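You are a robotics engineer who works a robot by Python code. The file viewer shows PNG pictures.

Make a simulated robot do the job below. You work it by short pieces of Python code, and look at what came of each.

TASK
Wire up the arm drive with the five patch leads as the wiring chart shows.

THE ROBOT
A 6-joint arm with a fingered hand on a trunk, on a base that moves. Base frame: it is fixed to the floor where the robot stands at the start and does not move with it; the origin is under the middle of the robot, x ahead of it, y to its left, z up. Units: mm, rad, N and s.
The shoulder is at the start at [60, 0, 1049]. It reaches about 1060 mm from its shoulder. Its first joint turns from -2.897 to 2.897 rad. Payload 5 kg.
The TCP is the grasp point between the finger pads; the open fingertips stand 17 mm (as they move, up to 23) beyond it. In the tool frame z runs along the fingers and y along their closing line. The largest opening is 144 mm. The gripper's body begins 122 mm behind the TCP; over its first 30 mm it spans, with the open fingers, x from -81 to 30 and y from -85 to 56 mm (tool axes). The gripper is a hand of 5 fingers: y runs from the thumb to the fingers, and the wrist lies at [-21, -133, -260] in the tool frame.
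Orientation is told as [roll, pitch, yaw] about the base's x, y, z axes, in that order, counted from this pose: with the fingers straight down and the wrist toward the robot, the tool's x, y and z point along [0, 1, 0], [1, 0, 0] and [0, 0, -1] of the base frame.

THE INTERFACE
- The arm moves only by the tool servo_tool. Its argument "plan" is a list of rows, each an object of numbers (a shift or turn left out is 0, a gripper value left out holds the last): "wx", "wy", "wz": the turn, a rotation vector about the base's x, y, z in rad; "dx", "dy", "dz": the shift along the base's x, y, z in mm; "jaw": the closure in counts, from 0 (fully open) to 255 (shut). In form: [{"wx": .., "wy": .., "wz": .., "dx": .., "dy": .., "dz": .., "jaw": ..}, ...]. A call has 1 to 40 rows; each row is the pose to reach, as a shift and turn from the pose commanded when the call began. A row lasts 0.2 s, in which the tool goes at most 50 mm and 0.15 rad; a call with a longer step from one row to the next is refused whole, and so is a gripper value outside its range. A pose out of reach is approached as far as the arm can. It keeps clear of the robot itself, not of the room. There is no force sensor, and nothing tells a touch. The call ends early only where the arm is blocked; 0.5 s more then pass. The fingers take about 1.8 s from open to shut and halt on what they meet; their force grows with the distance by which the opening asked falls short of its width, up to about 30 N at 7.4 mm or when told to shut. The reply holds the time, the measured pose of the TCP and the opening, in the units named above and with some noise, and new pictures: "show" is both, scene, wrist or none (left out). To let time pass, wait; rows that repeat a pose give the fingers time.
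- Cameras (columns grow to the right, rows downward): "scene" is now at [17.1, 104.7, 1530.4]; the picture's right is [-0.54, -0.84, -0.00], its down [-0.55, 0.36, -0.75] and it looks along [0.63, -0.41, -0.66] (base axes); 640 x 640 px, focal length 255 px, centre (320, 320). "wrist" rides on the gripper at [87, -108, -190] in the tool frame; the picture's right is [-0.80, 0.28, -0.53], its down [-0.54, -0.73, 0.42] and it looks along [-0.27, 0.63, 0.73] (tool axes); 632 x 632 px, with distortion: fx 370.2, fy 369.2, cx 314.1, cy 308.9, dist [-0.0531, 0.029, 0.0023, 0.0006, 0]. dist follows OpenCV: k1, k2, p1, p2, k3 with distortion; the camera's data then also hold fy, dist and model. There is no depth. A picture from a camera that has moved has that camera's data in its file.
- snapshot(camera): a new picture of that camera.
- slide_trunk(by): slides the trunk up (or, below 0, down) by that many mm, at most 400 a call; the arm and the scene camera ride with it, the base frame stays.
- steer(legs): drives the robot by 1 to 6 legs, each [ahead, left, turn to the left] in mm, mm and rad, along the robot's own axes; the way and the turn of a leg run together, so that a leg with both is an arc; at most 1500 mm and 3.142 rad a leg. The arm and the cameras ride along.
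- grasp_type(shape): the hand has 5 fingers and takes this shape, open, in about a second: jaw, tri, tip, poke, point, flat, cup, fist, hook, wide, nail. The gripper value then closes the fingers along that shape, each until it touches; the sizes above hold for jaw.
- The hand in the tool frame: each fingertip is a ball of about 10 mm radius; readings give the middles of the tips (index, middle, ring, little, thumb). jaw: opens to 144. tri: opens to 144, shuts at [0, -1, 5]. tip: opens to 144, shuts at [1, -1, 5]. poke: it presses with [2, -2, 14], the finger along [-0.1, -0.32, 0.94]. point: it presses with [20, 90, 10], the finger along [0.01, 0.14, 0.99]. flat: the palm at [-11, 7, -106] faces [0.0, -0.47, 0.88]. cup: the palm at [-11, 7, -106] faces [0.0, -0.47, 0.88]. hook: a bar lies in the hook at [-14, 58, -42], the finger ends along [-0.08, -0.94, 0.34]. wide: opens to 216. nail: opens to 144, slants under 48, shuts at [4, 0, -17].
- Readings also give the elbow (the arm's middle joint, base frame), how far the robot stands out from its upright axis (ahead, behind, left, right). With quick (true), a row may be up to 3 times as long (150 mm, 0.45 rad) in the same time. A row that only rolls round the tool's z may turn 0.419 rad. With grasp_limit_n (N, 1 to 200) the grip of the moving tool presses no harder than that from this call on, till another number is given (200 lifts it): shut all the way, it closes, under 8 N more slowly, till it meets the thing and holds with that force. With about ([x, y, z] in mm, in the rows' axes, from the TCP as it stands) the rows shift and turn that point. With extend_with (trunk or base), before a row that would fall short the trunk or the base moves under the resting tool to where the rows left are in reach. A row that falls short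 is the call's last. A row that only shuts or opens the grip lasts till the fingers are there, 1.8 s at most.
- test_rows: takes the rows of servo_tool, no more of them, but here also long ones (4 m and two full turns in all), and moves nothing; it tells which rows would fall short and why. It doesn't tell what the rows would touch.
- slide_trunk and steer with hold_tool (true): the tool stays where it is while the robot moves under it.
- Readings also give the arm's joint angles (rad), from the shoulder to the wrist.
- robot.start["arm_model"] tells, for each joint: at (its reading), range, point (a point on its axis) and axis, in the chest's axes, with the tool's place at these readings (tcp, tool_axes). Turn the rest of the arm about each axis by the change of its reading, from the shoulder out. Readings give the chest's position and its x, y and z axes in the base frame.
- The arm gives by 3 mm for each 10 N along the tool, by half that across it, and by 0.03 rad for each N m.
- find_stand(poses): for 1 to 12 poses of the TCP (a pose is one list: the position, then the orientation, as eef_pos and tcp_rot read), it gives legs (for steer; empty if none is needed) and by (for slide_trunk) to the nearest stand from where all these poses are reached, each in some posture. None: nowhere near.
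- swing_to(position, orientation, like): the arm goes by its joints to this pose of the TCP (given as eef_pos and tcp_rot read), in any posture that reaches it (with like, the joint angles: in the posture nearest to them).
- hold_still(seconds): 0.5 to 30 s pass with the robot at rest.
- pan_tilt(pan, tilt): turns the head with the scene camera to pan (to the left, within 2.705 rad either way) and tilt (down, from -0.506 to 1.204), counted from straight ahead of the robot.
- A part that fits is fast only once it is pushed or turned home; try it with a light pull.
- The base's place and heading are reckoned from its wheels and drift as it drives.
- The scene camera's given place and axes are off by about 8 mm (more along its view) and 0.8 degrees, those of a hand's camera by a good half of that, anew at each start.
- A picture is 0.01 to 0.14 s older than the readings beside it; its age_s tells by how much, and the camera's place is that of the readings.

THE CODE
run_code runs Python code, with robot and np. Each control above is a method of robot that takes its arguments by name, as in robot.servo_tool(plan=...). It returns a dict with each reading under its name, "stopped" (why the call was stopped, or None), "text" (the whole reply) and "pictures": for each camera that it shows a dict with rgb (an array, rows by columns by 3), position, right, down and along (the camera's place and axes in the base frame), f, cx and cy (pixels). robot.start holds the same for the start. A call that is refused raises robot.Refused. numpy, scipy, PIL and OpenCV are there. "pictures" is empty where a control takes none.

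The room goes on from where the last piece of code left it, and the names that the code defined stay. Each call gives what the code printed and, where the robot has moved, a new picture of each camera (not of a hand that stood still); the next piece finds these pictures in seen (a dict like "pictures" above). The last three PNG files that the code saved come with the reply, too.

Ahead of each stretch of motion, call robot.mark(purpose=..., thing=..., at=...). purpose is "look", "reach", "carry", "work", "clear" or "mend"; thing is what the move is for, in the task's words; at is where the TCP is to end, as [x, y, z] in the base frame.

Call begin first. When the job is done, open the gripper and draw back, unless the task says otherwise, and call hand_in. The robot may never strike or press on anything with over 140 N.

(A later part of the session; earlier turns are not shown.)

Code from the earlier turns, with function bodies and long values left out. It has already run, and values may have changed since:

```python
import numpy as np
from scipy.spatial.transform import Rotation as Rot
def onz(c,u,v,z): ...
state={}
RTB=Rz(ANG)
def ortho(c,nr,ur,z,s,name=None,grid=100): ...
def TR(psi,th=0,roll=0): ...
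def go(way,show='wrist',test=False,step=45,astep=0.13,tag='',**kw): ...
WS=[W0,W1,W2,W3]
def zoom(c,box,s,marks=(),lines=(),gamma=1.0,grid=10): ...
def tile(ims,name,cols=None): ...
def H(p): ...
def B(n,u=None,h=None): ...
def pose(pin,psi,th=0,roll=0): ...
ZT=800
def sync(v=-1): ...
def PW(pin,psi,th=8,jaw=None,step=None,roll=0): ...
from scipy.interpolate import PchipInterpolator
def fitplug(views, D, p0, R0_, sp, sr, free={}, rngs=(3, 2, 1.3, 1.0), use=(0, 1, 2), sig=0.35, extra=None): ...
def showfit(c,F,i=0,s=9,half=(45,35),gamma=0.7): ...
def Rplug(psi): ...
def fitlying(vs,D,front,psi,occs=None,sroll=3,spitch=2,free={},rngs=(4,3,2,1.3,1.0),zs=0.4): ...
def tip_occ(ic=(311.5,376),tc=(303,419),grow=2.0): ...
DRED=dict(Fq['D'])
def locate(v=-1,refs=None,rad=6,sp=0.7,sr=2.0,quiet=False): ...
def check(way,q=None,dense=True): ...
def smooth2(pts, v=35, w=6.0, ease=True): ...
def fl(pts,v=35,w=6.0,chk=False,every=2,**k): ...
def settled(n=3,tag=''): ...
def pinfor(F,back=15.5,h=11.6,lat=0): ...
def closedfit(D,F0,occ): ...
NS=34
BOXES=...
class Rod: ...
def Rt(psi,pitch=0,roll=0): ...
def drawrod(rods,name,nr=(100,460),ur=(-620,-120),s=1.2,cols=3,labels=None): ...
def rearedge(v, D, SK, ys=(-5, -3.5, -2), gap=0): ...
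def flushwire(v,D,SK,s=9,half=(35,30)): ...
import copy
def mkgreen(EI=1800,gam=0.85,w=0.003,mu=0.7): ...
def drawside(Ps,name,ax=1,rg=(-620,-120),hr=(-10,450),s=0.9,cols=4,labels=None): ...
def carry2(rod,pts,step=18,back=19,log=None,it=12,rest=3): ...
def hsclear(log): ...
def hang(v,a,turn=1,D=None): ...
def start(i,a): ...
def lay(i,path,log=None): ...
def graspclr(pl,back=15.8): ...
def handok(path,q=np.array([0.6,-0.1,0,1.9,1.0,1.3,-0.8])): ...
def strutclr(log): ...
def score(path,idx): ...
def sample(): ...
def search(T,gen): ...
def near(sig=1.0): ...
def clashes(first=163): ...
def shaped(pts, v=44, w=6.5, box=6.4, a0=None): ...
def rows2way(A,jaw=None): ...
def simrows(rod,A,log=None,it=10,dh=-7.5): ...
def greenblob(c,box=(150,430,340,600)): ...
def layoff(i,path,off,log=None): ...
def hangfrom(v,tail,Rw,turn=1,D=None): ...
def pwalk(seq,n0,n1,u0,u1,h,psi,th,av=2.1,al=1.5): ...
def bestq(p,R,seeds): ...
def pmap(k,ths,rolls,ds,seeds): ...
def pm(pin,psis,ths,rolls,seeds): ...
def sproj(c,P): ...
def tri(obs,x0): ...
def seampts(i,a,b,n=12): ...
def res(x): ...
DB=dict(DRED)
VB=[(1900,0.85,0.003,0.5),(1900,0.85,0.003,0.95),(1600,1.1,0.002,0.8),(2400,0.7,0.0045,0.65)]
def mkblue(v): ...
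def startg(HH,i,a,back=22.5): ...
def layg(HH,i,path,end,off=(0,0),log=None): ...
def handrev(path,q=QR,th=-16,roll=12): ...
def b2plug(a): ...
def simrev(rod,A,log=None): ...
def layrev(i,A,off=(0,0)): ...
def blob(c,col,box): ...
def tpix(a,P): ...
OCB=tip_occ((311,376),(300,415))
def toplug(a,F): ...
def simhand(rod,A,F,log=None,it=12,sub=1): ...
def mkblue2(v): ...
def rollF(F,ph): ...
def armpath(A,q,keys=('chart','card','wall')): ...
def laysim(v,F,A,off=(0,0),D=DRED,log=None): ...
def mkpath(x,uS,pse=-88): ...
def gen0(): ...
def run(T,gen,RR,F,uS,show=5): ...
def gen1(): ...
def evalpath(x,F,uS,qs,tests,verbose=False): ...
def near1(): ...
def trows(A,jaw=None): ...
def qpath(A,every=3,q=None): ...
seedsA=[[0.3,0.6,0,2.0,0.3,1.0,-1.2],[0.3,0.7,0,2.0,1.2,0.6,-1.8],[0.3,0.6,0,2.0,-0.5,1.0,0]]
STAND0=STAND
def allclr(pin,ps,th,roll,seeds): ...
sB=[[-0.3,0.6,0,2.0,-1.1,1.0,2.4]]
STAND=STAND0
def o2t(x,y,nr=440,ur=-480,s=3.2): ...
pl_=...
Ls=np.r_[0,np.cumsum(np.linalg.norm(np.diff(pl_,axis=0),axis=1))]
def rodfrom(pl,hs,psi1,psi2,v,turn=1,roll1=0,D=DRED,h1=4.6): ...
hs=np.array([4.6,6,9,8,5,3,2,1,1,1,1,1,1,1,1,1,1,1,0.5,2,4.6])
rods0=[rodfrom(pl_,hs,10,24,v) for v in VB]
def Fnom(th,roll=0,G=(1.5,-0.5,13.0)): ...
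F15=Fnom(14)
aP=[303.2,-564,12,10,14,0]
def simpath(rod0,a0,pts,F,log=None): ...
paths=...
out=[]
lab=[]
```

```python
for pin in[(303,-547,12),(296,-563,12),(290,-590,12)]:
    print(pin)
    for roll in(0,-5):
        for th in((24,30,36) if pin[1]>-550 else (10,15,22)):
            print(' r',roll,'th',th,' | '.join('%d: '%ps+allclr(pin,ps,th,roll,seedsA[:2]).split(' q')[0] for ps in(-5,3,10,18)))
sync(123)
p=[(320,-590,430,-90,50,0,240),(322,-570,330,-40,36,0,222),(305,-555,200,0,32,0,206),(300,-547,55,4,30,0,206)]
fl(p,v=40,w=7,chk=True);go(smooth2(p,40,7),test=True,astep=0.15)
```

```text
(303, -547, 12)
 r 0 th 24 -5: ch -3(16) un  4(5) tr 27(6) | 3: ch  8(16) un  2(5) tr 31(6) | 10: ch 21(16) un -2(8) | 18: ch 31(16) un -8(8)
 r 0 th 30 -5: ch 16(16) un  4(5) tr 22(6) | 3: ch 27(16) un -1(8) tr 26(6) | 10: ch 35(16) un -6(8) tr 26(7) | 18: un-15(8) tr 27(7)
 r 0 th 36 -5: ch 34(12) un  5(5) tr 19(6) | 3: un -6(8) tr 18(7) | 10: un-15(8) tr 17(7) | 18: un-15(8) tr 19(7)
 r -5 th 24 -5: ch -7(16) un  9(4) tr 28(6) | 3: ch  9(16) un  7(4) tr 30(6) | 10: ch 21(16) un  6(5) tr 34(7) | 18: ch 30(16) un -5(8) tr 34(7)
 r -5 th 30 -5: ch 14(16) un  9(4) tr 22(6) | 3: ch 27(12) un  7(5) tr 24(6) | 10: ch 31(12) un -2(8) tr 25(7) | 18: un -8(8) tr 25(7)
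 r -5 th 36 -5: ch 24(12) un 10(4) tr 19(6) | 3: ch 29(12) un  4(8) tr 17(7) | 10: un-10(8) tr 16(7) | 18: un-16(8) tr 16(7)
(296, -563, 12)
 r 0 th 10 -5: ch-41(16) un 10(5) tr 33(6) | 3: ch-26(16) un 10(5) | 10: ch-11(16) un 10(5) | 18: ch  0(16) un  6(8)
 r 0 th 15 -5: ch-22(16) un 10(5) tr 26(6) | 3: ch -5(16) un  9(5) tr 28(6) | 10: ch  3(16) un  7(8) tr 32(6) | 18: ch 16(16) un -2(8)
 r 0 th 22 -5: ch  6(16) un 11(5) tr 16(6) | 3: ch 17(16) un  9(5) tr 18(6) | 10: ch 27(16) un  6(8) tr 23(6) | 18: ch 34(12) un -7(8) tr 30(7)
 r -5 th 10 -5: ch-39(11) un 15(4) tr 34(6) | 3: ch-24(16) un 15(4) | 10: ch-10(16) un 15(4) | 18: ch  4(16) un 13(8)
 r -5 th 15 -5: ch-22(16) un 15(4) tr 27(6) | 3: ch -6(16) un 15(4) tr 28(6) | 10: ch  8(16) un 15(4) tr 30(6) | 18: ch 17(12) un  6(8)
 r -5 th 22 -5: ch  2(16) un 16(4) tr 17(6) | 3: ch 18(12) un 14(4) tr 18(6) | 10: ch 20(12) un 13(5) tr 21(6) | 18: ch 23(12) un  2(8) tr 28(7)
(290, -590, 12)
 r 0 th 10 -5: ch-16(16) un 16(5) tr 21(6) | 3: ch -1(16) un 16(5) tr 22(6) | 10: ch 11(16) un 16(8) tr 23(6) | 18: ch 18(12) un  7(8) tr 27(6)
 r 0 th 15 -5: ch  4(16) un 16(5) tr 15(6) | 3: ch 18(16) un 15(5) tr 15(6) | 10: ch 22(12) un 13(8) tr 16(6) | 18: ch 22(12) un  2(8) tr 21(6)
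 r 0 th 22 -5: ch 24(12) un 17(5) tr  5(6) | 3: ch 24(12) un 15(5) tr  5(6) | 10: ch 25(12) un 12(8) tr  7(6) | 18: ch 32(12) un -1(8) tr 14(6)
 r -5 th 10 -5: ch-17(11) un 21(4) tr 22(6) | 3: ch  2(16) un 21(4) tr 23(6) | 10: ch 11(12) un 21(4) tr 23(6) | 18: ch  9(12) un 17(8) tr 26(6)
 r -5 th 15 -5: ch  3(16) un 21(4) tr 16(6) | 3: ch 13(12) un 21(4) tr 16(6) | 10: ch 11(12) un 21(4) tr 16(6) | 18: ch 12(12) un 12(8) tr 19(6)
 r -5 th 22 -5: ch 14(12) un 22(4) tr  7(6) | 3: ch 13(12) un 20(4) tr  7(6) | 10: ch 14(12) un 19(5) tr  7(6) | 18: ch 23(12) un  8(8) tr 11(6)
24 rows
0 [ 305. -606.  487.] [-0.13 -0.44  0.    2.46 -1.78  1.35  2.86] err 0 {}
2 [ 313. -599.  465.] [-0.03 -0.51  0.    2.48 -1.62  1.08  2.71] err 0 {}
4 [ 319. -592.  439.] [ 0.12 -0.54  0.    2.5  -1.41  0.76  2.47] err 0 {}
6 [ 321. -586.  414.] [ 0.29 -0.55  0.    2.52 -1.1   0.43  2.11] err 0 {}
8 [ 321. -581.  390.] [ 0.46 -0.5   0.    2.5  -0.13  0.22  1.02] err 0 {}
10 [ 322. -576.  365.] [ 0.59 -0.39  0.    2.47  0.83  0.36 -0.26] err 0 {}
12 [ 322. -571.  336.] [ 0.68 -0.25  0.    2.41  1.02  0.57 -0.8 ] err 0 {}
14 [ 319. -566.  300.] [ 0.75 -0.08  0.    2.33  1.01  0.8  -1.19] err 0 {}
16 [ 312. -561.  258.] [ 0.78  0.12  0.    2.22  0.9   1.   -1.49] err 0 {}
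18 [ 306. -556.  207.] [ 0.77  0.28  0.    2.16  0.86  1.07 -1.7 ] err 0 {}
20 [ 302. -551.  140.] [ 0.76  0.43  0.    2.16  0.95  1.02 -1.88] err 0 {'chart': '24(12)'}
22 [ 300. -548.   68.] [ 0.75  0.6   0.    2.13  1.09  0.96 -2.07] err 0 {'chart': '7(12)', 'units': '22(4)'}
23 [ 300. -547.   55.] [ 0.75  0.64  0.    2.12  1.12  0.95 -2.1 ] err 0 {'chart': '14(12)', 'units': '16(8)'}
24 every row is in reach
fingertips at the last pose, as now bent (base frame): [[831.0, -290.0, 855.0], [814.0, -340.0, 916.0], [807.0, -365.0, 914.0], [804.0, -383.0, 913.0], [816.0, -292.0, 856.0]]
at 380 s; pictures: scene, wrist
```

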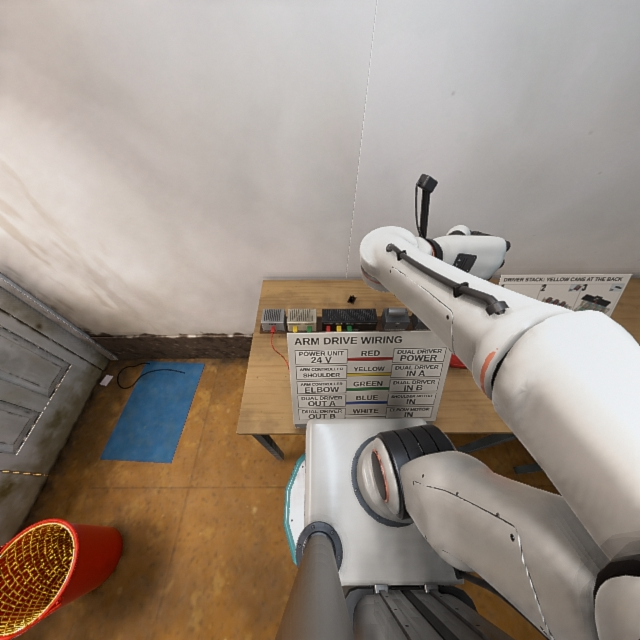

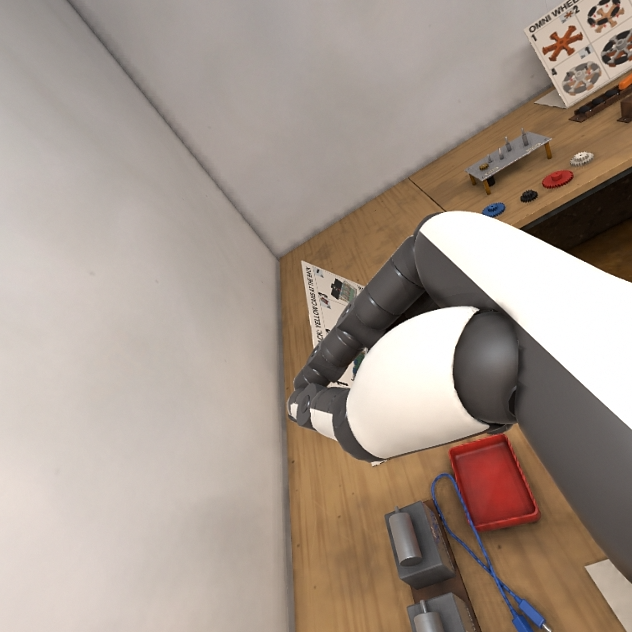

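```python
p=[(335,-595,445,-95,42,0,240),(345,-580,370,-48,26,4,222),(340,-562,230,0,28,8,206),(322,-552,120,6,30,8,206),(304,-547,58,5,30,3,206)]
fl(p,v=40,w=7,chk=True,every=1);go(smooth2(p,40,7),test=True,astep=0.15)
```

```text
26 rows
0 [ 307. -606.  488.] [-0.13 -0.43  0.    2.45 -1.77  1.36  2.85] err 0 {}
1 [ 312. -605.  482.] [-0.09 -0.44  0.    2.42 -1.68  1.29  2.74] err 0 {}
2 [ 320. -602.  473.] [-0.04 -0.44  0.    2.38 -1.56  1.19  2.58] err 0 {}
3 [ 326. -600.  464.] [ 0.01 -0.44  0.    2.35 -1.44  1.09  2.42] err 0 {}
4 [ 332. -597.  454.] [ 0.06 -0.43  0.    2.32 -1.33  1.01  2.27] err 0 {}
5 [ 335. -595.  445.] [ 0.11 -0.42  0.    2.31 -1.22  0.92  2.12] err 0 {}
6 [ 337. -593.  435.] [ 0.17 -0.42  0.    2.31 -1.1   0.82  1.95] err 0 {}
7 [ 339. -591.  426.] [ 0.23 -0.41  0.    2.3  -0.95  0.73  1.74] err 0 {}
8 [ 341. -589.  417.] [ 0.29 -0.39  0.    2.28 -0.76  0.64  1.48] err 0 {}
9 [ 343. -587.  408.] [ 0.35 -0.37  0.    2.26 -0.54  0.59  1.17] err 0 {}
10 [ 344. -585.  397.] [ 0.41 -0.33  0.    2.25 -0.29  0.55  0.83] err 0 {}
11 [ 345. -583.  386.] [ 0.46 -0.29  0.    2.23 -0.05  0.55  0.48] err 0 {}
12 [ 345. -581.  374.] [ 0.51 -0.25  0.    2.21  0.17  0.57  0.13] err 0 {}
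13 [ 345. -578.  361.] [ 0.56 -0.2   0.    2.2   0.37  0.61 -0.2 ] err 0 {}
14 [ 345. -576.  345.] [ 0.6  -0.13  0.    2.17  0.52  0.7  -0.51] err 0 {}
15 [ 344. -574.  328.] [ 0.64 -0.04  0.    2.13  0.59  0.8  -0.76] err 0 {}
16 [ 344. -571.  310.] [ 0.66  0.04  0.    2.08  0.61  0.9  -0.97] err 0 {}
17 [ 343. -569.  289.] [ 0.67  0.13  0.    2.03  0.6   0.99 -1.13] err 0 {}
18 [ 342. -566.  267.] [ 0.67  0.21  0.    1.99  0.59  1.05 -1.26] err 0 {}
19 [ 341. -563.  242.] [ 0.67  0.29  0.    1.96  0.59  1.08 -1.37] err 0 {}
20 [ 338. -560.  212.] [ 0.66  0.36  0.    1.96  0.61  1.09 -1.46] err 0 {}
21 [ 333. -557.  174.] [ 0.67  0.44  0.    1.96  0.65  1.08 -1.56] err 0 {}
22 [ 325. -553.  133.] [ 0.67  0.52  0.    1.96  0.71  1.05 -1.66] err 0 {'units': '30(3)'}
23 [ 316. -550.   95.] [ 0.69  0.58  0.    2.    0.81  0.99 -1.77] err 0 {'chart': '41(12)', 'units': '16(4)'}
24 [ 308. -548.   69.] [ 0.71  0.62  0.    2.05  0.95  0.96 -1.92] err 0 {'chart': '25(12)', 'units': '11(4)'}
25 [ 304. -547.   58.] [ 0.72  0.64  0.    2.07  1.01  0.95 -1.99] err 0 {'chart': '24(12)', 'units': '8(8)'}
26 every row is in reach
fingertips at the last pose, as now bent (base frame): [[835.0, -291.0, 858.0], [823.0, -342.0, 919.0], [817.0, -367.0, 917.0], [814.0, -384.0, 916.0], [820.0, -293.0, 859.0]]
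at 380 s; pictures: scene, wrist
```

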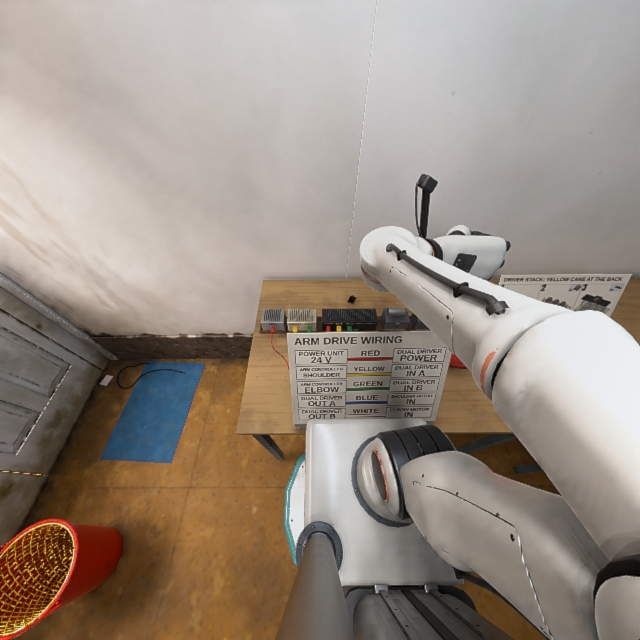

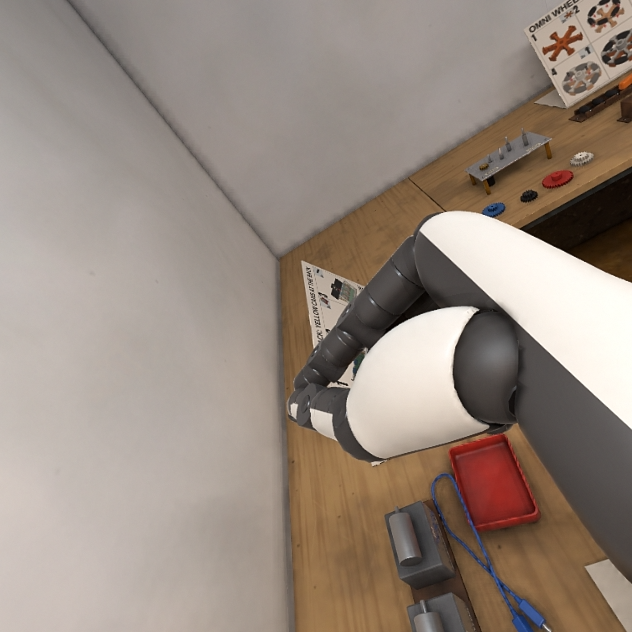

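```python
p=[(335,-595,445,-95,42,0,240),(345,-580,370,-48,26,4,222),(340,-562,230,-2,28,8,206),(321,-552,120,3,30,7,206),(302,-547,58,2,30,2,206)]
robot.mark(purpose='mend',thing='dropped blue lead',at=[float(x) for x in pose((302,-547,58),2,30,2)[0]])
r=fl(p,v=42,w=7.5,show='both',tag='b2 pre');settled();locate(refs=[123,102,103,95],sp=1.5,sr=3,rad=8)
c=WS[-1];ortho(c,(220,380),(-680,-480),ZT+7,5,'o.png',20)
```

```text
t 386.9 T [ 304.  -548.5   62.4] err [1.  1.6 0.6] [4. 2. 3.] w 27.3 q [0.723, 0.621, 0.0, 2.119, 1.108, 0.92, -2.019]
W 124
settled after 1 d 0.0033
locate 124 specks 11 obs 15 med 0.14 dp [ 0.614 -0.938 -0.213  0.731  2.188 -0.902] sd [0.129 0.216 0.358 0.622 1.215 0.501]
pin [ 302.72 -546.19   58.86] psi 3.14 th 30.20 roll -1.98
at 387 s; pictures: scene, wrist, o.png
```

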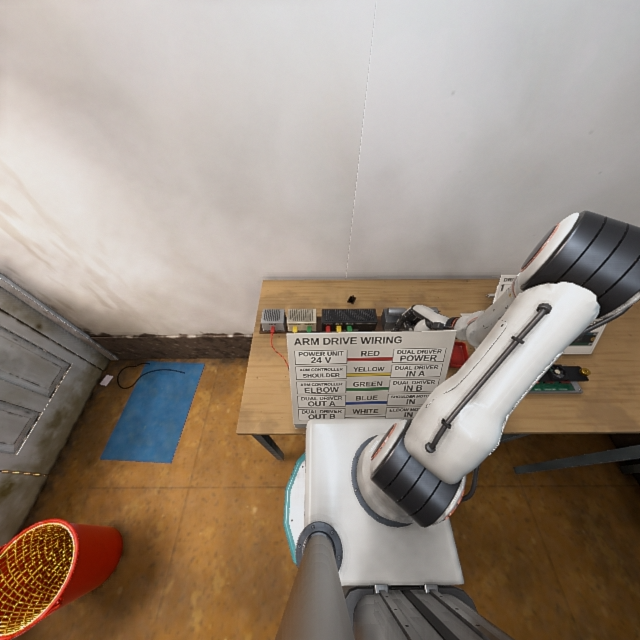

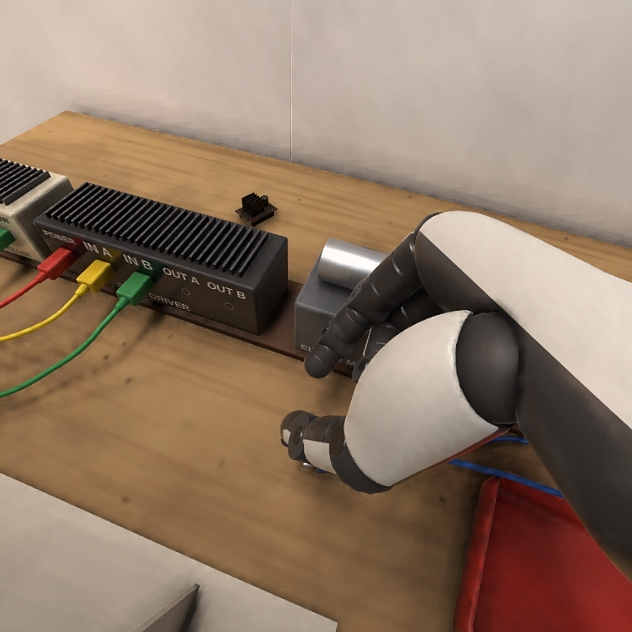

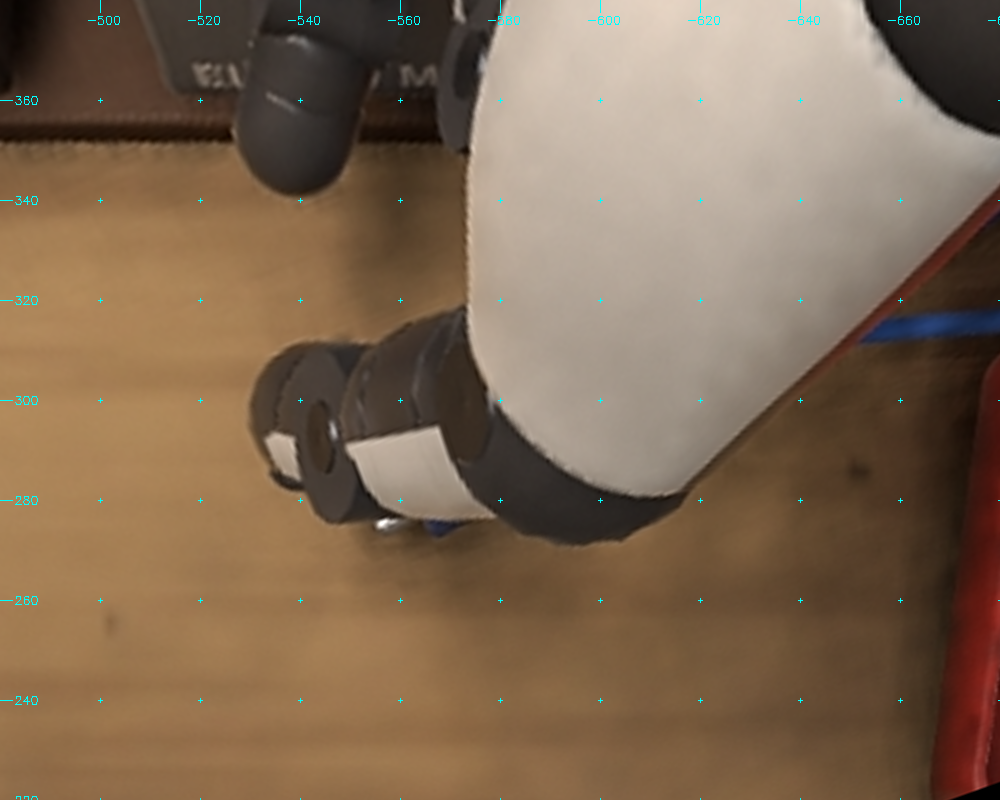

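```python
sync()
p=[(296,-547,31,3,30,0,206)]
fl(p,v=14,w=7,chk=True,every=1)
r=fl(p,v=14,w=7,tag='b2 pre2');settled();locate(refs=[124],sp=1.5,sr=3,rad=6)
c=WS[-1];ortho(c,(240,360),(-640,-500),ZT+7,7,'o.png',20)
```

```text
5 rows
0 [ 302. -546.   56.] [ 0.74  0.63  0.    2.12  1.1   0.92 -2.03] err 0 {'chart': '19(12)', 'units': '14(8)'}
1 [ 300. -546.   50.] [ 0.74  0.65  0.    2.12  1.13  0.93 -2.07] err 0 {'chart': '20(12)', 'units': '13(8)'}
2 [ 298. -547.   40.] [ 0.75  0.67  0.    2.12  1.16  0.93 -2.12] err 0 {'chart': '21(12)', 'units': '13(4)', 'tray': '38(6)'}
3 [ 297. -547.   34.] [ 0.75  0.69  0.    2.12  1.18  0.93 -2.16] err 0 {'chart': '21(12)', 'units': '12(4)', 'tray': '34(6)'}
4 [ 296. -547.   31.] [ 0.76  0.69  0.    2.12  1.19  0.93 -2.17] err 0 {'chart': '22(12)', 'units': '11(4)', 'tray': '32(6)'}
t 388.3 T [ 296.9 -549.6   34.1] err [-0.2  0.8 -0.7] [ 3. -2.  4.] w 27.2 q [0.747, 0.693, 0.0, 2.124, 1.19, 0.934, -2.173]
W 125
settled after 1 d 0.0034
locate 125 specks 10 obs 44 med 0.33 dp [-0.164 -0.564  0.266  0.267  1.858  1.127] sd [0.123 0.184 0.3   0.565 1.003 0.485]
pin [ 295.47 -547.06   31.26] psi 3.25 th 30.13 roll 0.00
at 388 s; pictures: scene, wrist, o.png
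```

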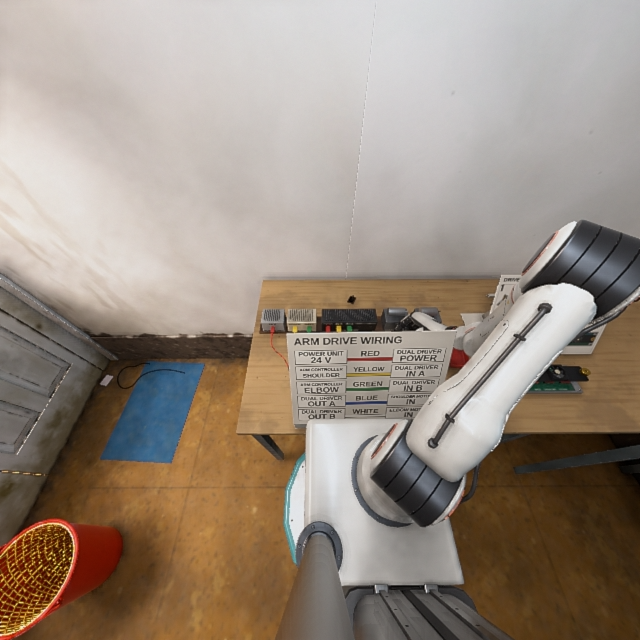

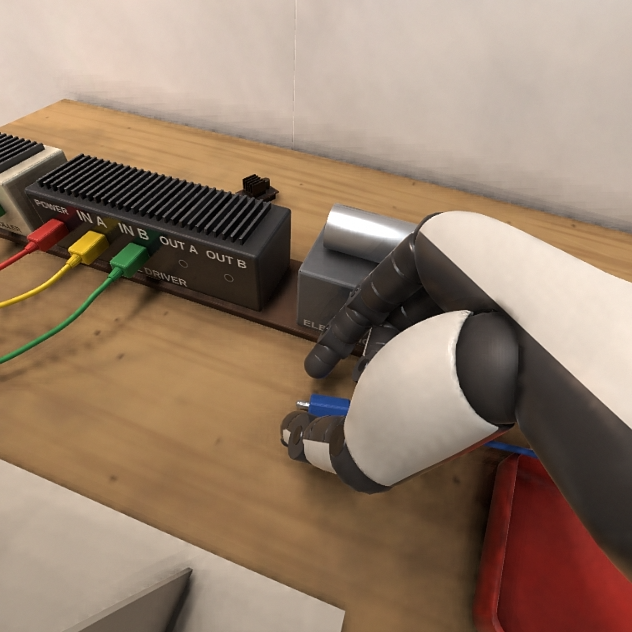

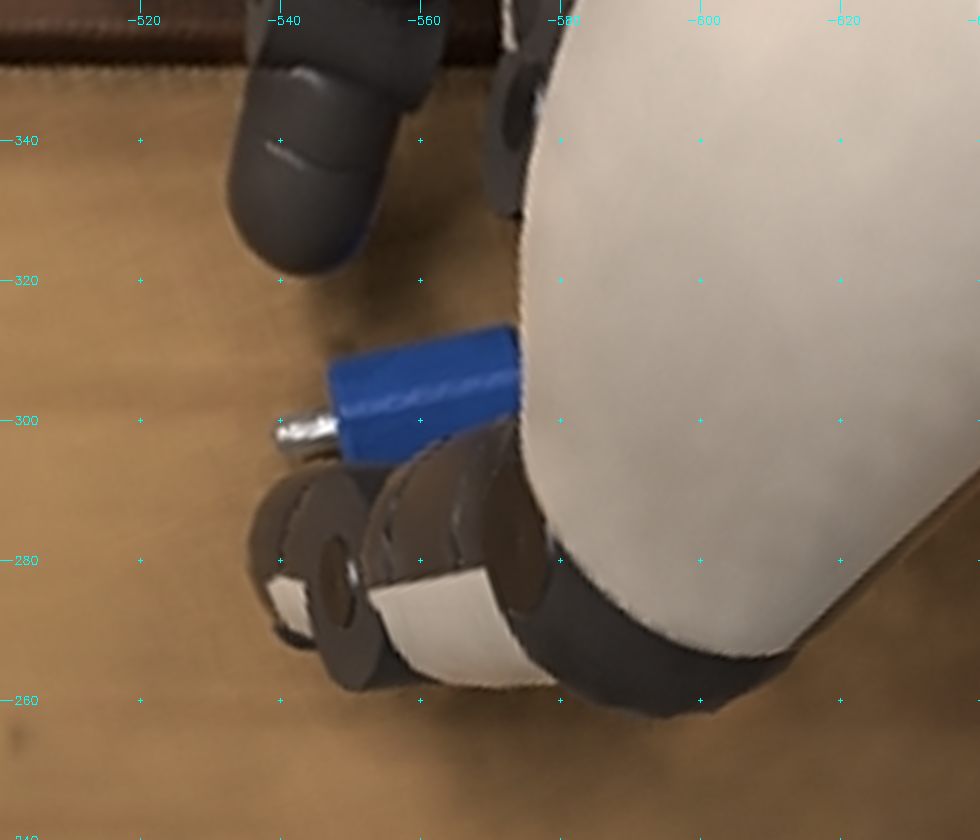

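```python
occ125=tip_occ((316,366),(299,430),2)
def Rpl(psi,roll): return Rplug(psi)@Rot.from_rotvec([np.radians(roll),0,0]).as_matrix()
edge=np.zeros((632,632),bool);edge[628:]=True
ims=[]
for ro in(-20,25,45):
    F=fitplug([(WS[125],occ125),(WS[123],edge)],DB,B(299.5,-548.5,6),Rpl(11,ro),[4,4,3],[15,4,10],rngs=(4,3,2,1.3,1.0))
    X=RTB.T@F['R'];print(H(F['p']).round(1),'psi %.1f pitch %.1f roll %.1f'%(np.degrees(np.arctan2(X[1,0],X[0,0]))-90,np.degrees(np.arcsin(X[2,0])),np.degrees(np.arctan2(X[2,1],X[2,2]))),F['cost'],F['n'])
    ims+=[showfit(WS[125],F,0,s=6),showfit(WS[123],F,1,s=18,half=(15,11.7))]
FQ=fitlying([123],DB,(280.3,-564.2),24,occs=[edge]);ims.append(showfit(WS[123],FQ,0,s=18,half=(15,11.7)));ims.append(showfit(WS[124],FQ,None,s=6))
tile(ims,'a.png',cols=2)
```

```text
[ 298.7 -548.7   12. ] psi 13.2 pitch 1.5 roll -24.7 34.06063503990425 105
[ 298.9 -548.5    7.9] psi 13.1 pitch 1.9 roll 26.5 11.060021685864434 97
[ 298.9 -548.5    7.9] psi 13.2 pitch 1.9 roll 28.2 12.7515657304273 98
front [ 279.24 -562.5     4.3 ] psi 27.8 pitch up 0.1 roll 0.0 cost 6/67 {}
at 388 s; pictures: a.png
```

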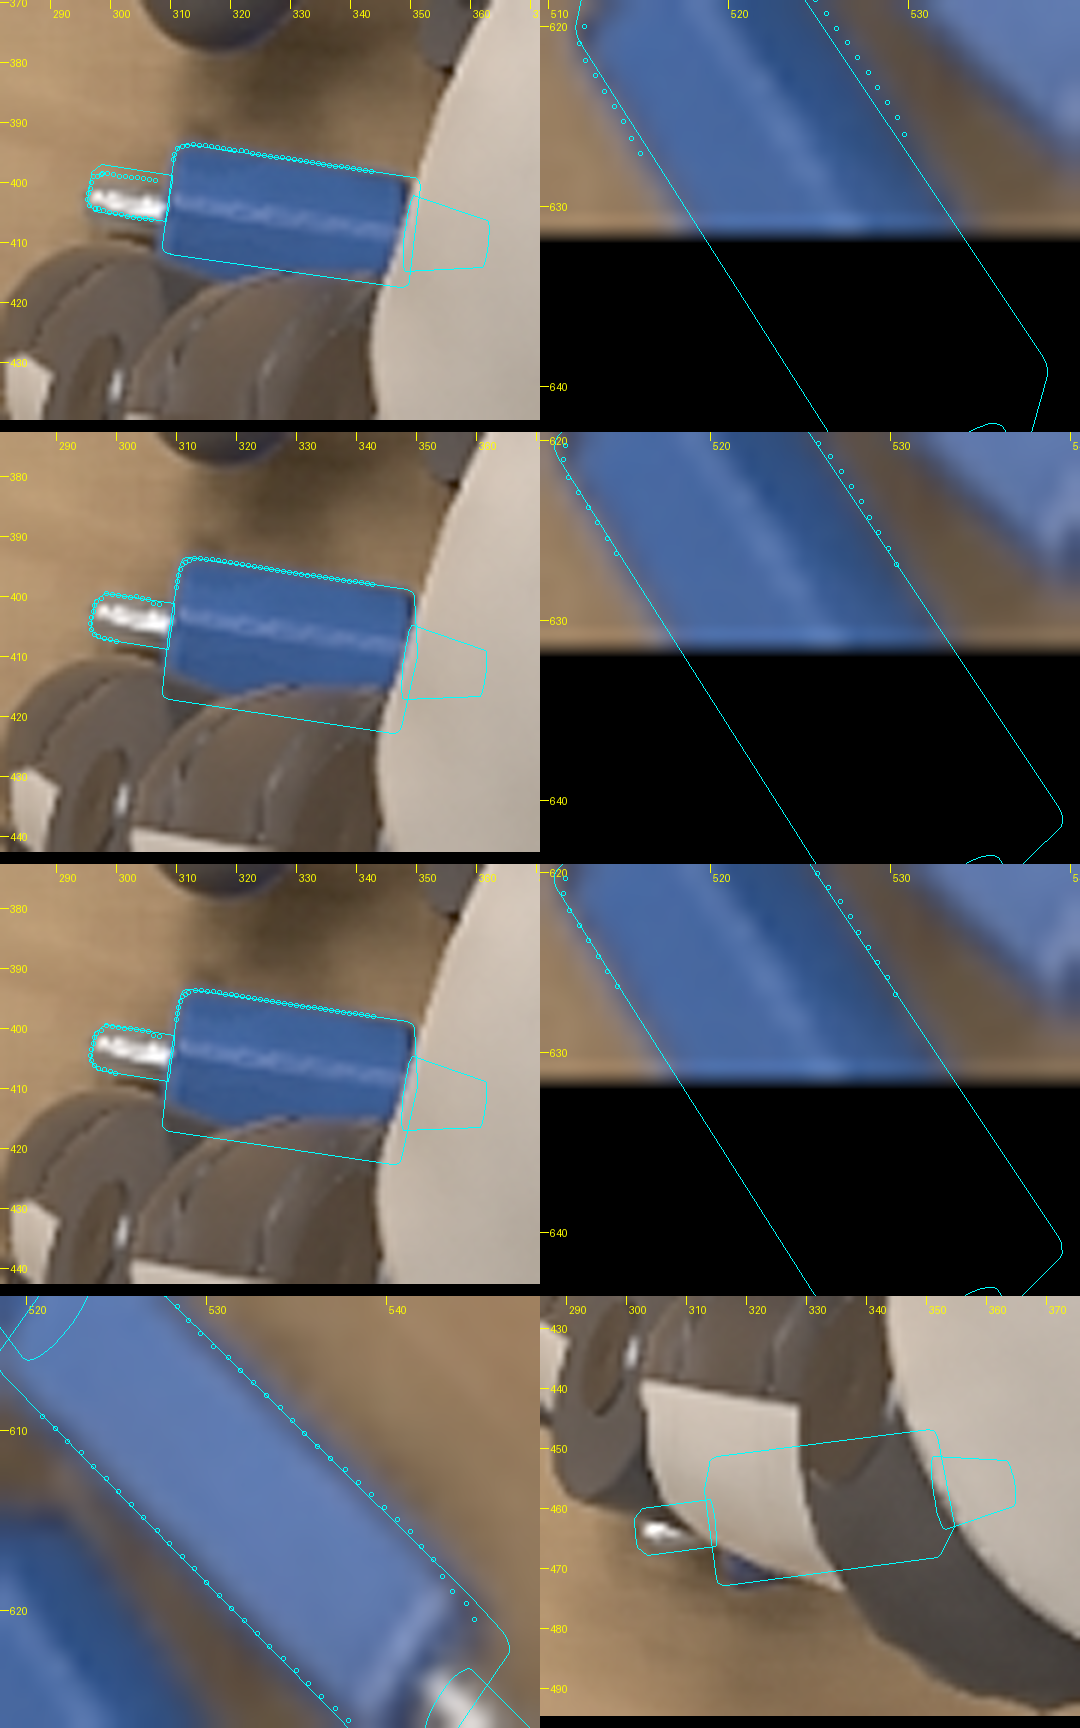

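```python
pl2=pl_.copy();pl2[0]=[300,-585];pl2[1]=[306,-605];pl2[2]=[310,-627]
def mkrod(v,roll=0,mu=None):
    r_=rodfrom(pl2,hs,13,26,v,roll1=roll)
    if mu: r_.mu=mu
    return r_
F28_=Fnom(26);aP=[295,-565,12,13,26,0];print(toplug(aP,F28_)[0])
rods0=[mkrod(VB[0]),mkrod(VB[1],20),mkrod(VB[2],-20),mkrod(VB[3],0,0.5)]
def twostep(rod0,pts,log=None):
    A=shaped(pts,v=32,w=8,box=2.0,a0=aP);r_=copy.deepcopy(rod0);simhand(r_,np.r_[[aP],A],F28_,log,it=10);P1=r_.P.copy();q1=r_.plug()
    e=A[-1].copy();e[4]=8;A2=shaped([(e[0]+3,e[1]+2,40,e[3]+5,8,0),(312,-418,50,-92,8,0),(326,-418,48,-90,8,0),(344,-418,48,-90,8,0)],v=32,w=8,box=2,a0=e)
    simhand(r_,np.r_[[e],A2],Fnom(8),None,it=10);return P1,q1,r_.P.copy(),r_.plug(),A
paths={'a':[(302,-562,60,10,26,2),(325,-555,140,0,20,6),(340,-520,170,-50,14,4),(325,-470,150,-105,14,0),(290,-445,80,-145,20,0),(278,-440,14,-150,26,0)],
'b':[(302,-562,60,10,26,2),(325,-555,140,0,20,6),(340,-540,170,-50,14,4),(325,-510,150,-105,14,0),(290,-490,80,-150,20,0),(278,-480,14,-160,26,0)]}
out=[];lab=[]
for k,p in paths.items():
    for r0 in rods0:
        P1,q1,P2,q2,A=twostep(r0,p);out+=[P1,P2];lab+=[k+' '+str(q1.round()),'  -> %s %.0f'%(q2.round(),graspclr(q2))]
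drawrod(out,'a.png',nr=(110,400),ur=(-700,-280),s=0.75,cols=4,labels=lab)
```

```text
[ 299.704 -583.151    5.029]
at 388 s; pictures: a.png
```

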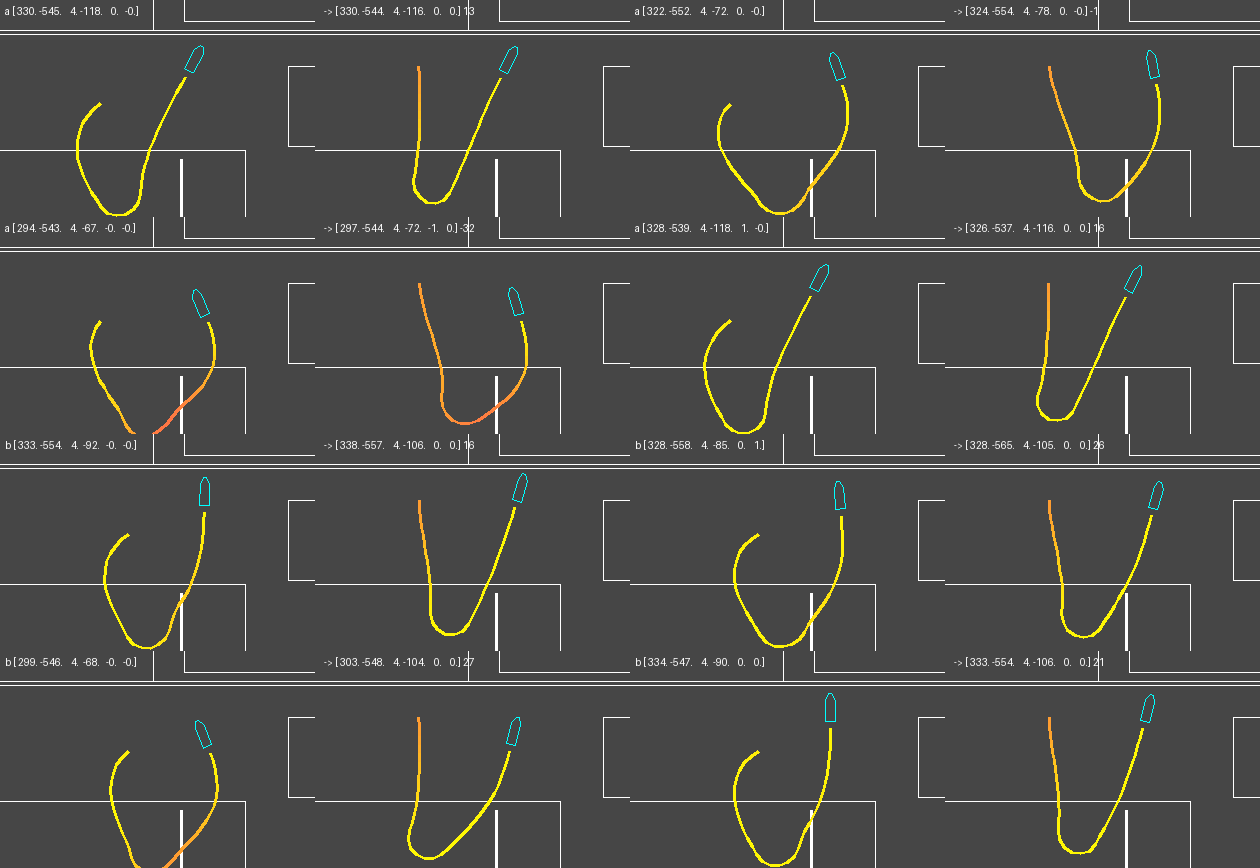

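```python
sync()
way=[PW((300.3,-542.5,24),4,30,210),PW((300.5,-542.5,16),4,30,211),PW((300.5,-543,13.4),4,30,211),PW((299,-549,13.2),6,29,211),PW((297,-556,13.2),8,27.5,211),PW((295.5,-563,13.2),10,26,211),PW((296.5,-563.5,12.4),10,26,211)]
check(way,dense=False)
robot.mark(purpose='mend',thing='dropped blue lead: part the two plugs',at=[float(x) for x in way[-1][0]])
r=go(way,tag='b2 sweep');settled();locate(refs=[125,124],sp=1.5,sr=3,rad=6)
c=WS[-1];ortho(c,(230,350),(-640,-500),ZT+7,7,'o.png',20);print(r['fingertips'])
```

```text
[ 300. -542.   24.] [ 0.74  0.72  0.    2.11  1.19  0.93 -2.18] err 0 {'chart': '27(16)', 'units': '5(4)', 'tray': '34(6)'}
[ 300. -543.   16.] [ 0.74  0.74  0.    2.1   1.2   0.93 -2.2 ] err 0 {'chart': '27(16)', 'units': '2(8)', 'tray': '31(6)'}
[ 300. -543.   13.] [ 0.74  0.75  0.    2.09  1.21  0.93 -2.2 ] err 0 {'chart': '26(16)', 'units': '0(8)', 'tray': '30(7)'}
[ 299. -549.   13.] [ 0.75  0.75  0.    2.07  1.16  0.93 -2.2 ] err 0 {'chart': '31(16)', 'units': '-0(8)', 'tray': '26(6)'}
[ 297. -556.   13.] [ 0.75  0.75  0.    2.06  1.12  0.93 -2.2 ] err 0 {'chart': '33(12)', 'units': '2(8)', 'tray': '22(6)'}
[ 295. -563.   13.] [ 0.75  0.74  0.    2.05  1.08  0.92 -2.2 ] err 0 {'chart': '32(12)', 'units': '4(8)', 'tray': '19(6)'}
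[ 296. -564.   12.] [ 0.75  0.75  0.    2.04  1.08  0.92 -2.2 ] err 0 {'chart': '33(12)', 'units': '3(8)', 'tray': '19(6)'}
t 390.2 T [ 295.8 -562.2   18.2] err [-1.4  4.5  1.7] [ -6. -19.  -8.] w 26.1 q [0.745, 0.735, 0.0, 2.066, 1.131, 0.922, -2.243]
W 126
settled after 1 d 0.0081
locate 126 specks 9 obs 66 med 0.43 dp [ 0.863 -1.385 -0.187  1.809  2.041 -0.717] sd [0.124 0.158 0.248 0.54  0.843 0.45 ]
pin [ 294.2  -560.39   14.25] psi 9.52 th 25.69 roll 0.86
[[0.2, 22.3, 4.2], [-11.9, -5.2, -66.5], [-34.8, -10.2, -77.3], [-50.9, -11.3, -87.0], [1.1, -22.8, 4.4]]
at 390 s; pictures: scene, wrist, o.png
```

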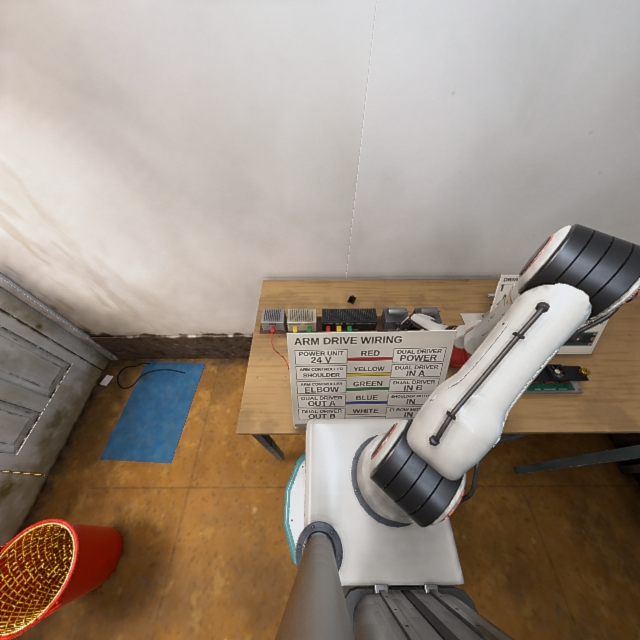

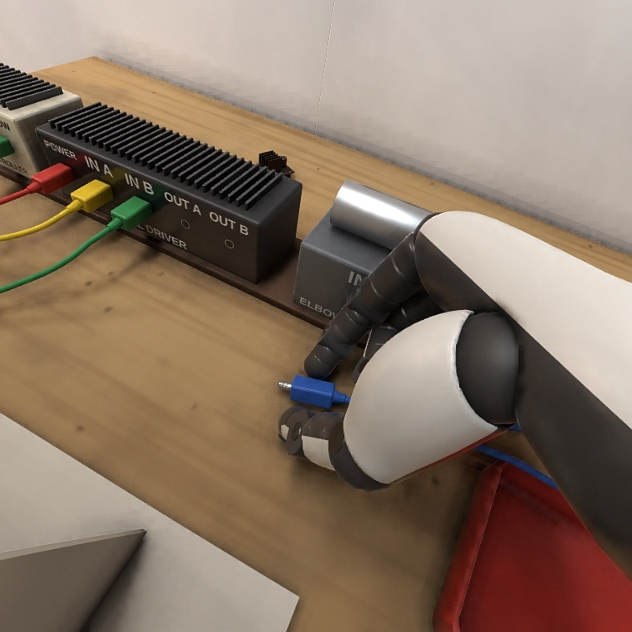

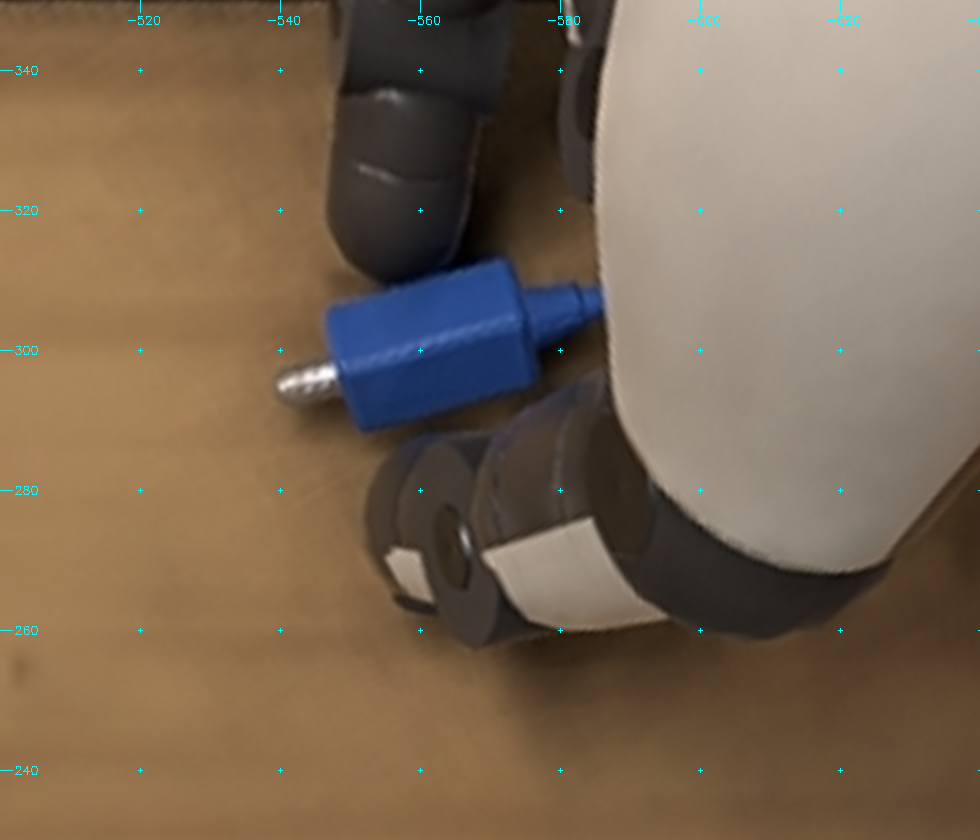

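```python
F=fitplug([(WS[126],tip_occ((316,365),(298,425),1.5))],DB,B(297.5,-549,6.4),Rpl(15,27),[4,4,0.7],[15,3,10],rngs=(4,3,2,1.3,1.0))
X=RTB.T@F['R'];psP=np.degrees(np.arctan2(X[1,0],X[0,0]))-90;F['front']=H(F['p']);print(F['front'].round(1),'psi %.1f pitch %.1f roll %.1f'%(psP,np.degrees(np.arcsin(X[2,0])),np.degrees(np.arctan2(X[2,1],X[2,2]))),F['cost'],F['n'])
showfit(WS[126],F).save('a.png');g=pinfor(F,15.5,12,-1.0);print(g)
for ps in(10,13,16):
    for th in(18,22): print(ps,th,allclr(g,ps,th,-2,seedsA[:2]))
```

```text
[ 296.8 -548.5    6.7] psi 15.2 pitch -1.3 roll 20.6 11.552085835445865 103
[ 299.955 -563.717   12.   ]
10 18 ch 14(16) un  7(8) tr 28(6) q [0.7, 0.7, 2.1, 1.3, 0.8, -2.4]
10 22 ch 28(16) un  5(8) tr 23(6) q [0.7, 0.7, 2.1, 1.2, 0.9, -2.3]
13 18 ch 19(16) un  2(8) tr 31(6) q [0.7, 0.7, 2.1, 1.2, 0.8, -2.4]
13 22 ch 30(12) un  0(8) tr 26(6) q [0.7, 0.7, 2.1, 1.1, 0.9, -2.3]
16 18 ch 24(16) un -3(8) tr 34(6) q [0.7, 0.7, 2.1, 1.2, 0.9, -2.4]
16 22 ch 32(12) un -4(8) tr 29(7) q [0.7, 0.7, 2.0, 1.1, 0.9, -2.3]
at 390 s; pictures: a.png
```

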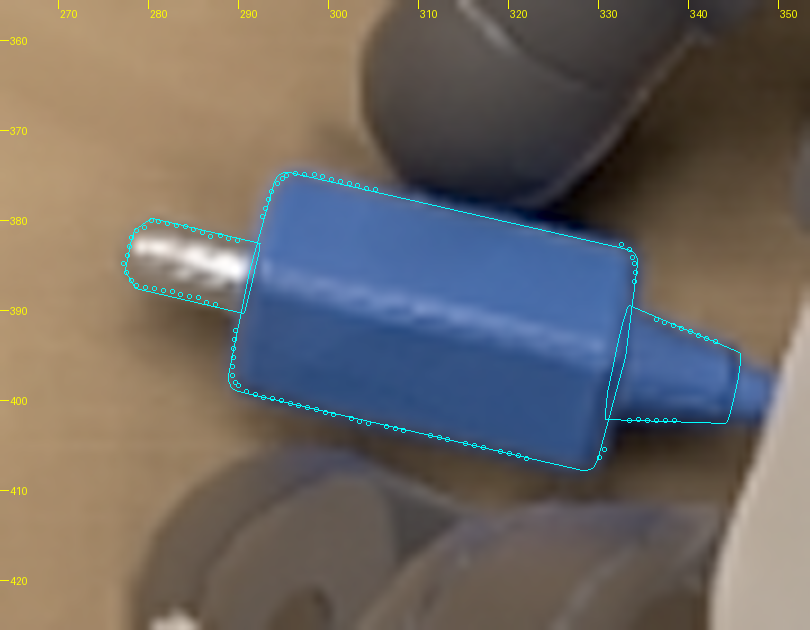

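```python
way=[PW((299,-563,14.5),11,23,210),PW((300.3,-563.5,13.5),12.5,19.5,210),PW((300,-563.7,12),13,17,210),PW((300,-563.7,11.8),13,17,210),PW((300,-563.7,11.8),13,17,255),PW((300,-563.7,11.8),13,17,255)]
way=[(w[0],pose((0,0,0),ps,th,-2)[1],w[2]) for w,ps,th in zip(way,(11,12.5,13,13,13,13),(23,19.5,17,17,17,17))]
check(way[:4],dense=False)
robot.mark(purpose='reach',thing='first blue plug',at=[float(x) for x in way[-1][0]])
r=go(way,tag='b2 close',grasp_limit_n=25);settled();locate(refs=[126,125],sp=1.5,sr=3,rad=6);print(r['fingertips'])
c=WS[-1];zoom(c,(250,330,400,480),6).save('a.png')
```

```text
[ 299. -563.   14.] [ 0.75  0.72  0.    2.08  1.17  0.9  -2.3 ] err 0 {'chart': '28(12)', 'units': '4(8)', 'tray': '25(6)'}
[ 300. -563.   13.] [ 0.72  0.7   0.    2.11  1.21  0.85 -2.35] err 0 {'chart': '23(16)', 'units': '2(8)', 'tray': '30(6)'}
[ 300. -564.   12.] [ 0.71  0.68  0.    2.13  1.26  0.81 -2.4 ] err 0 {'chart': '15(16)', 'units': '2(8)', 'tray': '32(6)'}
[ 300. -564.   12.] [ 0.71  0.68  0.    2.13  1.26  0.81 -2.4 ] err 0 {'chart': '15(16)', 'units': '2(8)', 'tray': '32(6)'}
t 392.7 T [ 302.  -565.3   18.4] err [0.5 0.4 2.1] [-4. -8. -9.] w 8.8 q [0.7, 0.67, 0.0, 2.143, 1.299, 0.81, -2.417]
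W 127
settled after 1 d 0.0023
locate 127 specks 9 obs 94 med 0.56 dp [ 1.409 -1.002  1.1   -0.016  1.002  1.566] sd [0.111 0.108 0.164 0.816 0.917 0.433]
pin [ 300.78 -562.97   13.74] psi 11.90 th 16.80 roll 2.32
[[1.0, 12.4, 4.8], [-11.6, -6.0, -74.3], [-34.8, -10.1, -84.2], [-51.6, -10.8, -93.5], [0.8, -15.0, 4.1]]
at 393 s; pictures: scene, wrist, a.png
```

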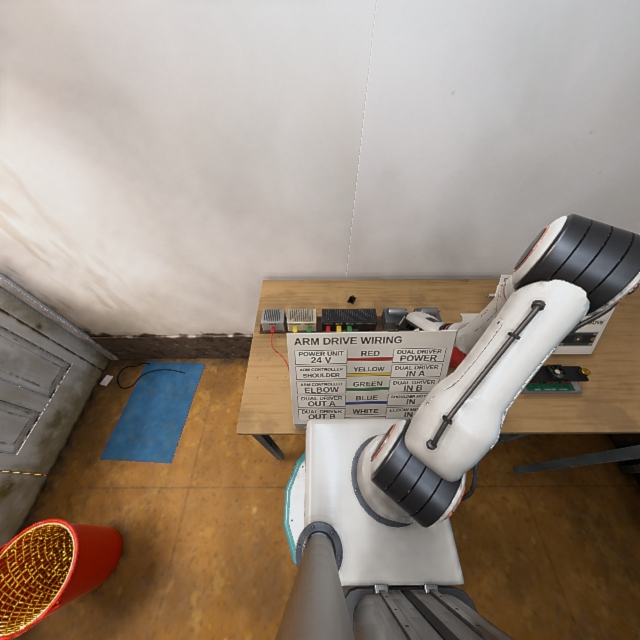

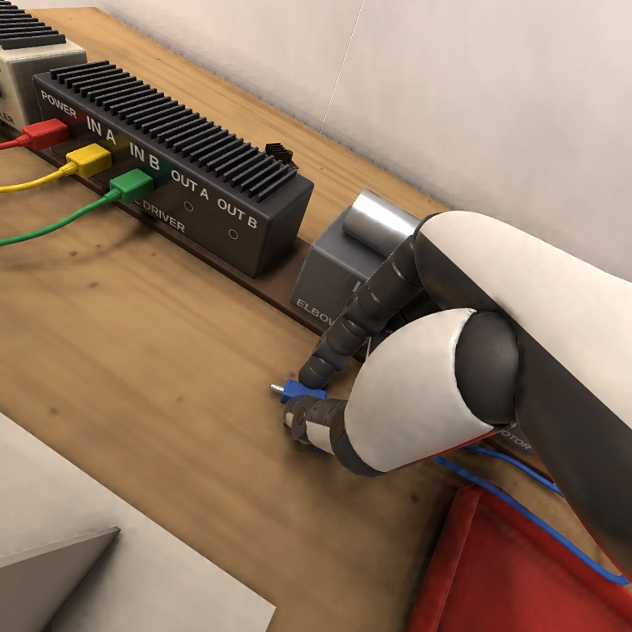

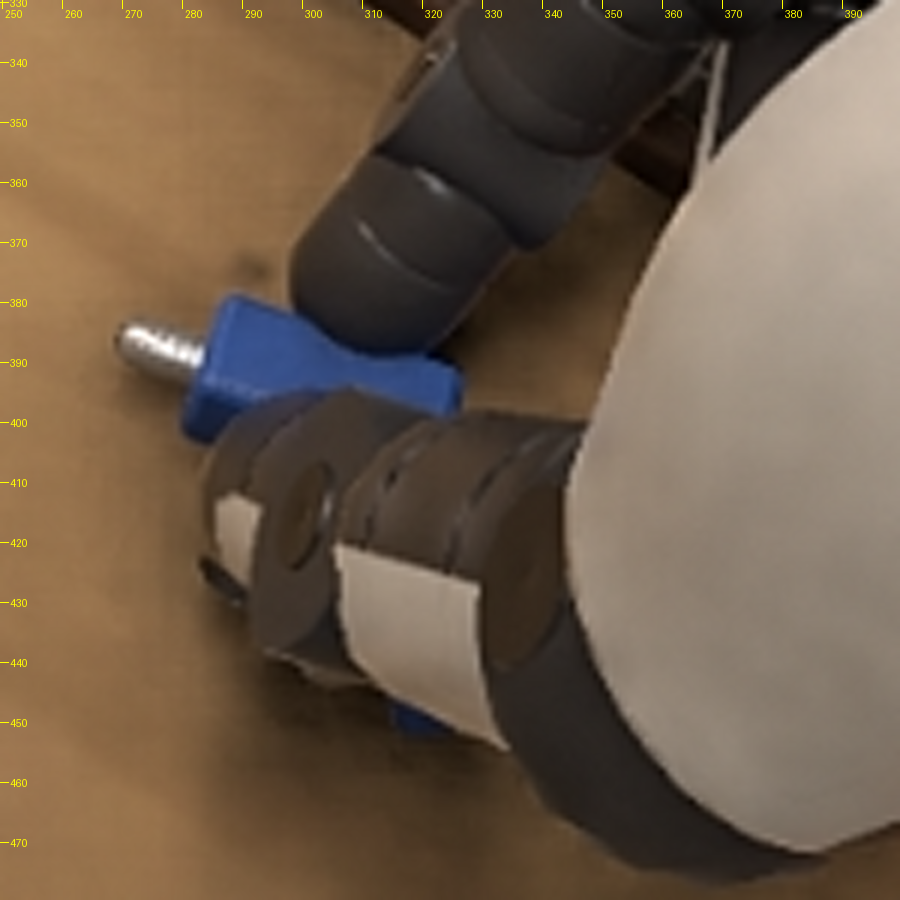

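```python
c=WS[-1]
for h in(0,5,10): print(h,H(onz(c,314.5,449,ZT+h)).round(1),H(onz(c,317,451.5,ZT+h)).round(1))
FP=closedfit(DB,dict(front=(296.8,-548),psi=12),OCB)
ortho(c,(230,370),(-800,-520),ZT+3,4,'o.png',20)
print(H(c['tp']+c['tR']@np.array(state['r']['fingertips'][4])),H(c['tp']+c['tR']@np.array(state['r']['fingertips'][0])))
```

```text
0 [ 278.4 -585.3   -0. ] [ 277.9 -587.4   -0. ]
5 [ 276.2 -584.7    5. ] [ 275.8 -586.7    5. ]
10 [ 274.  -584.1   10. ] [ 273.6 -586.1   10. ]
front [ 298.06 -549.13    4.31] psi 17.8 pitch up 0.3 roll 1.2 cost 7/58 {}
G [-2.56  0.34 13.93] tip [20.46 -2.12 20.64] ypr [-5.9 16.2  3.6]
[ 287.154 -566.305   13.977] [ 313.887 -560.271   14.476]
at 393 s; pictures: a.png, o.png
```

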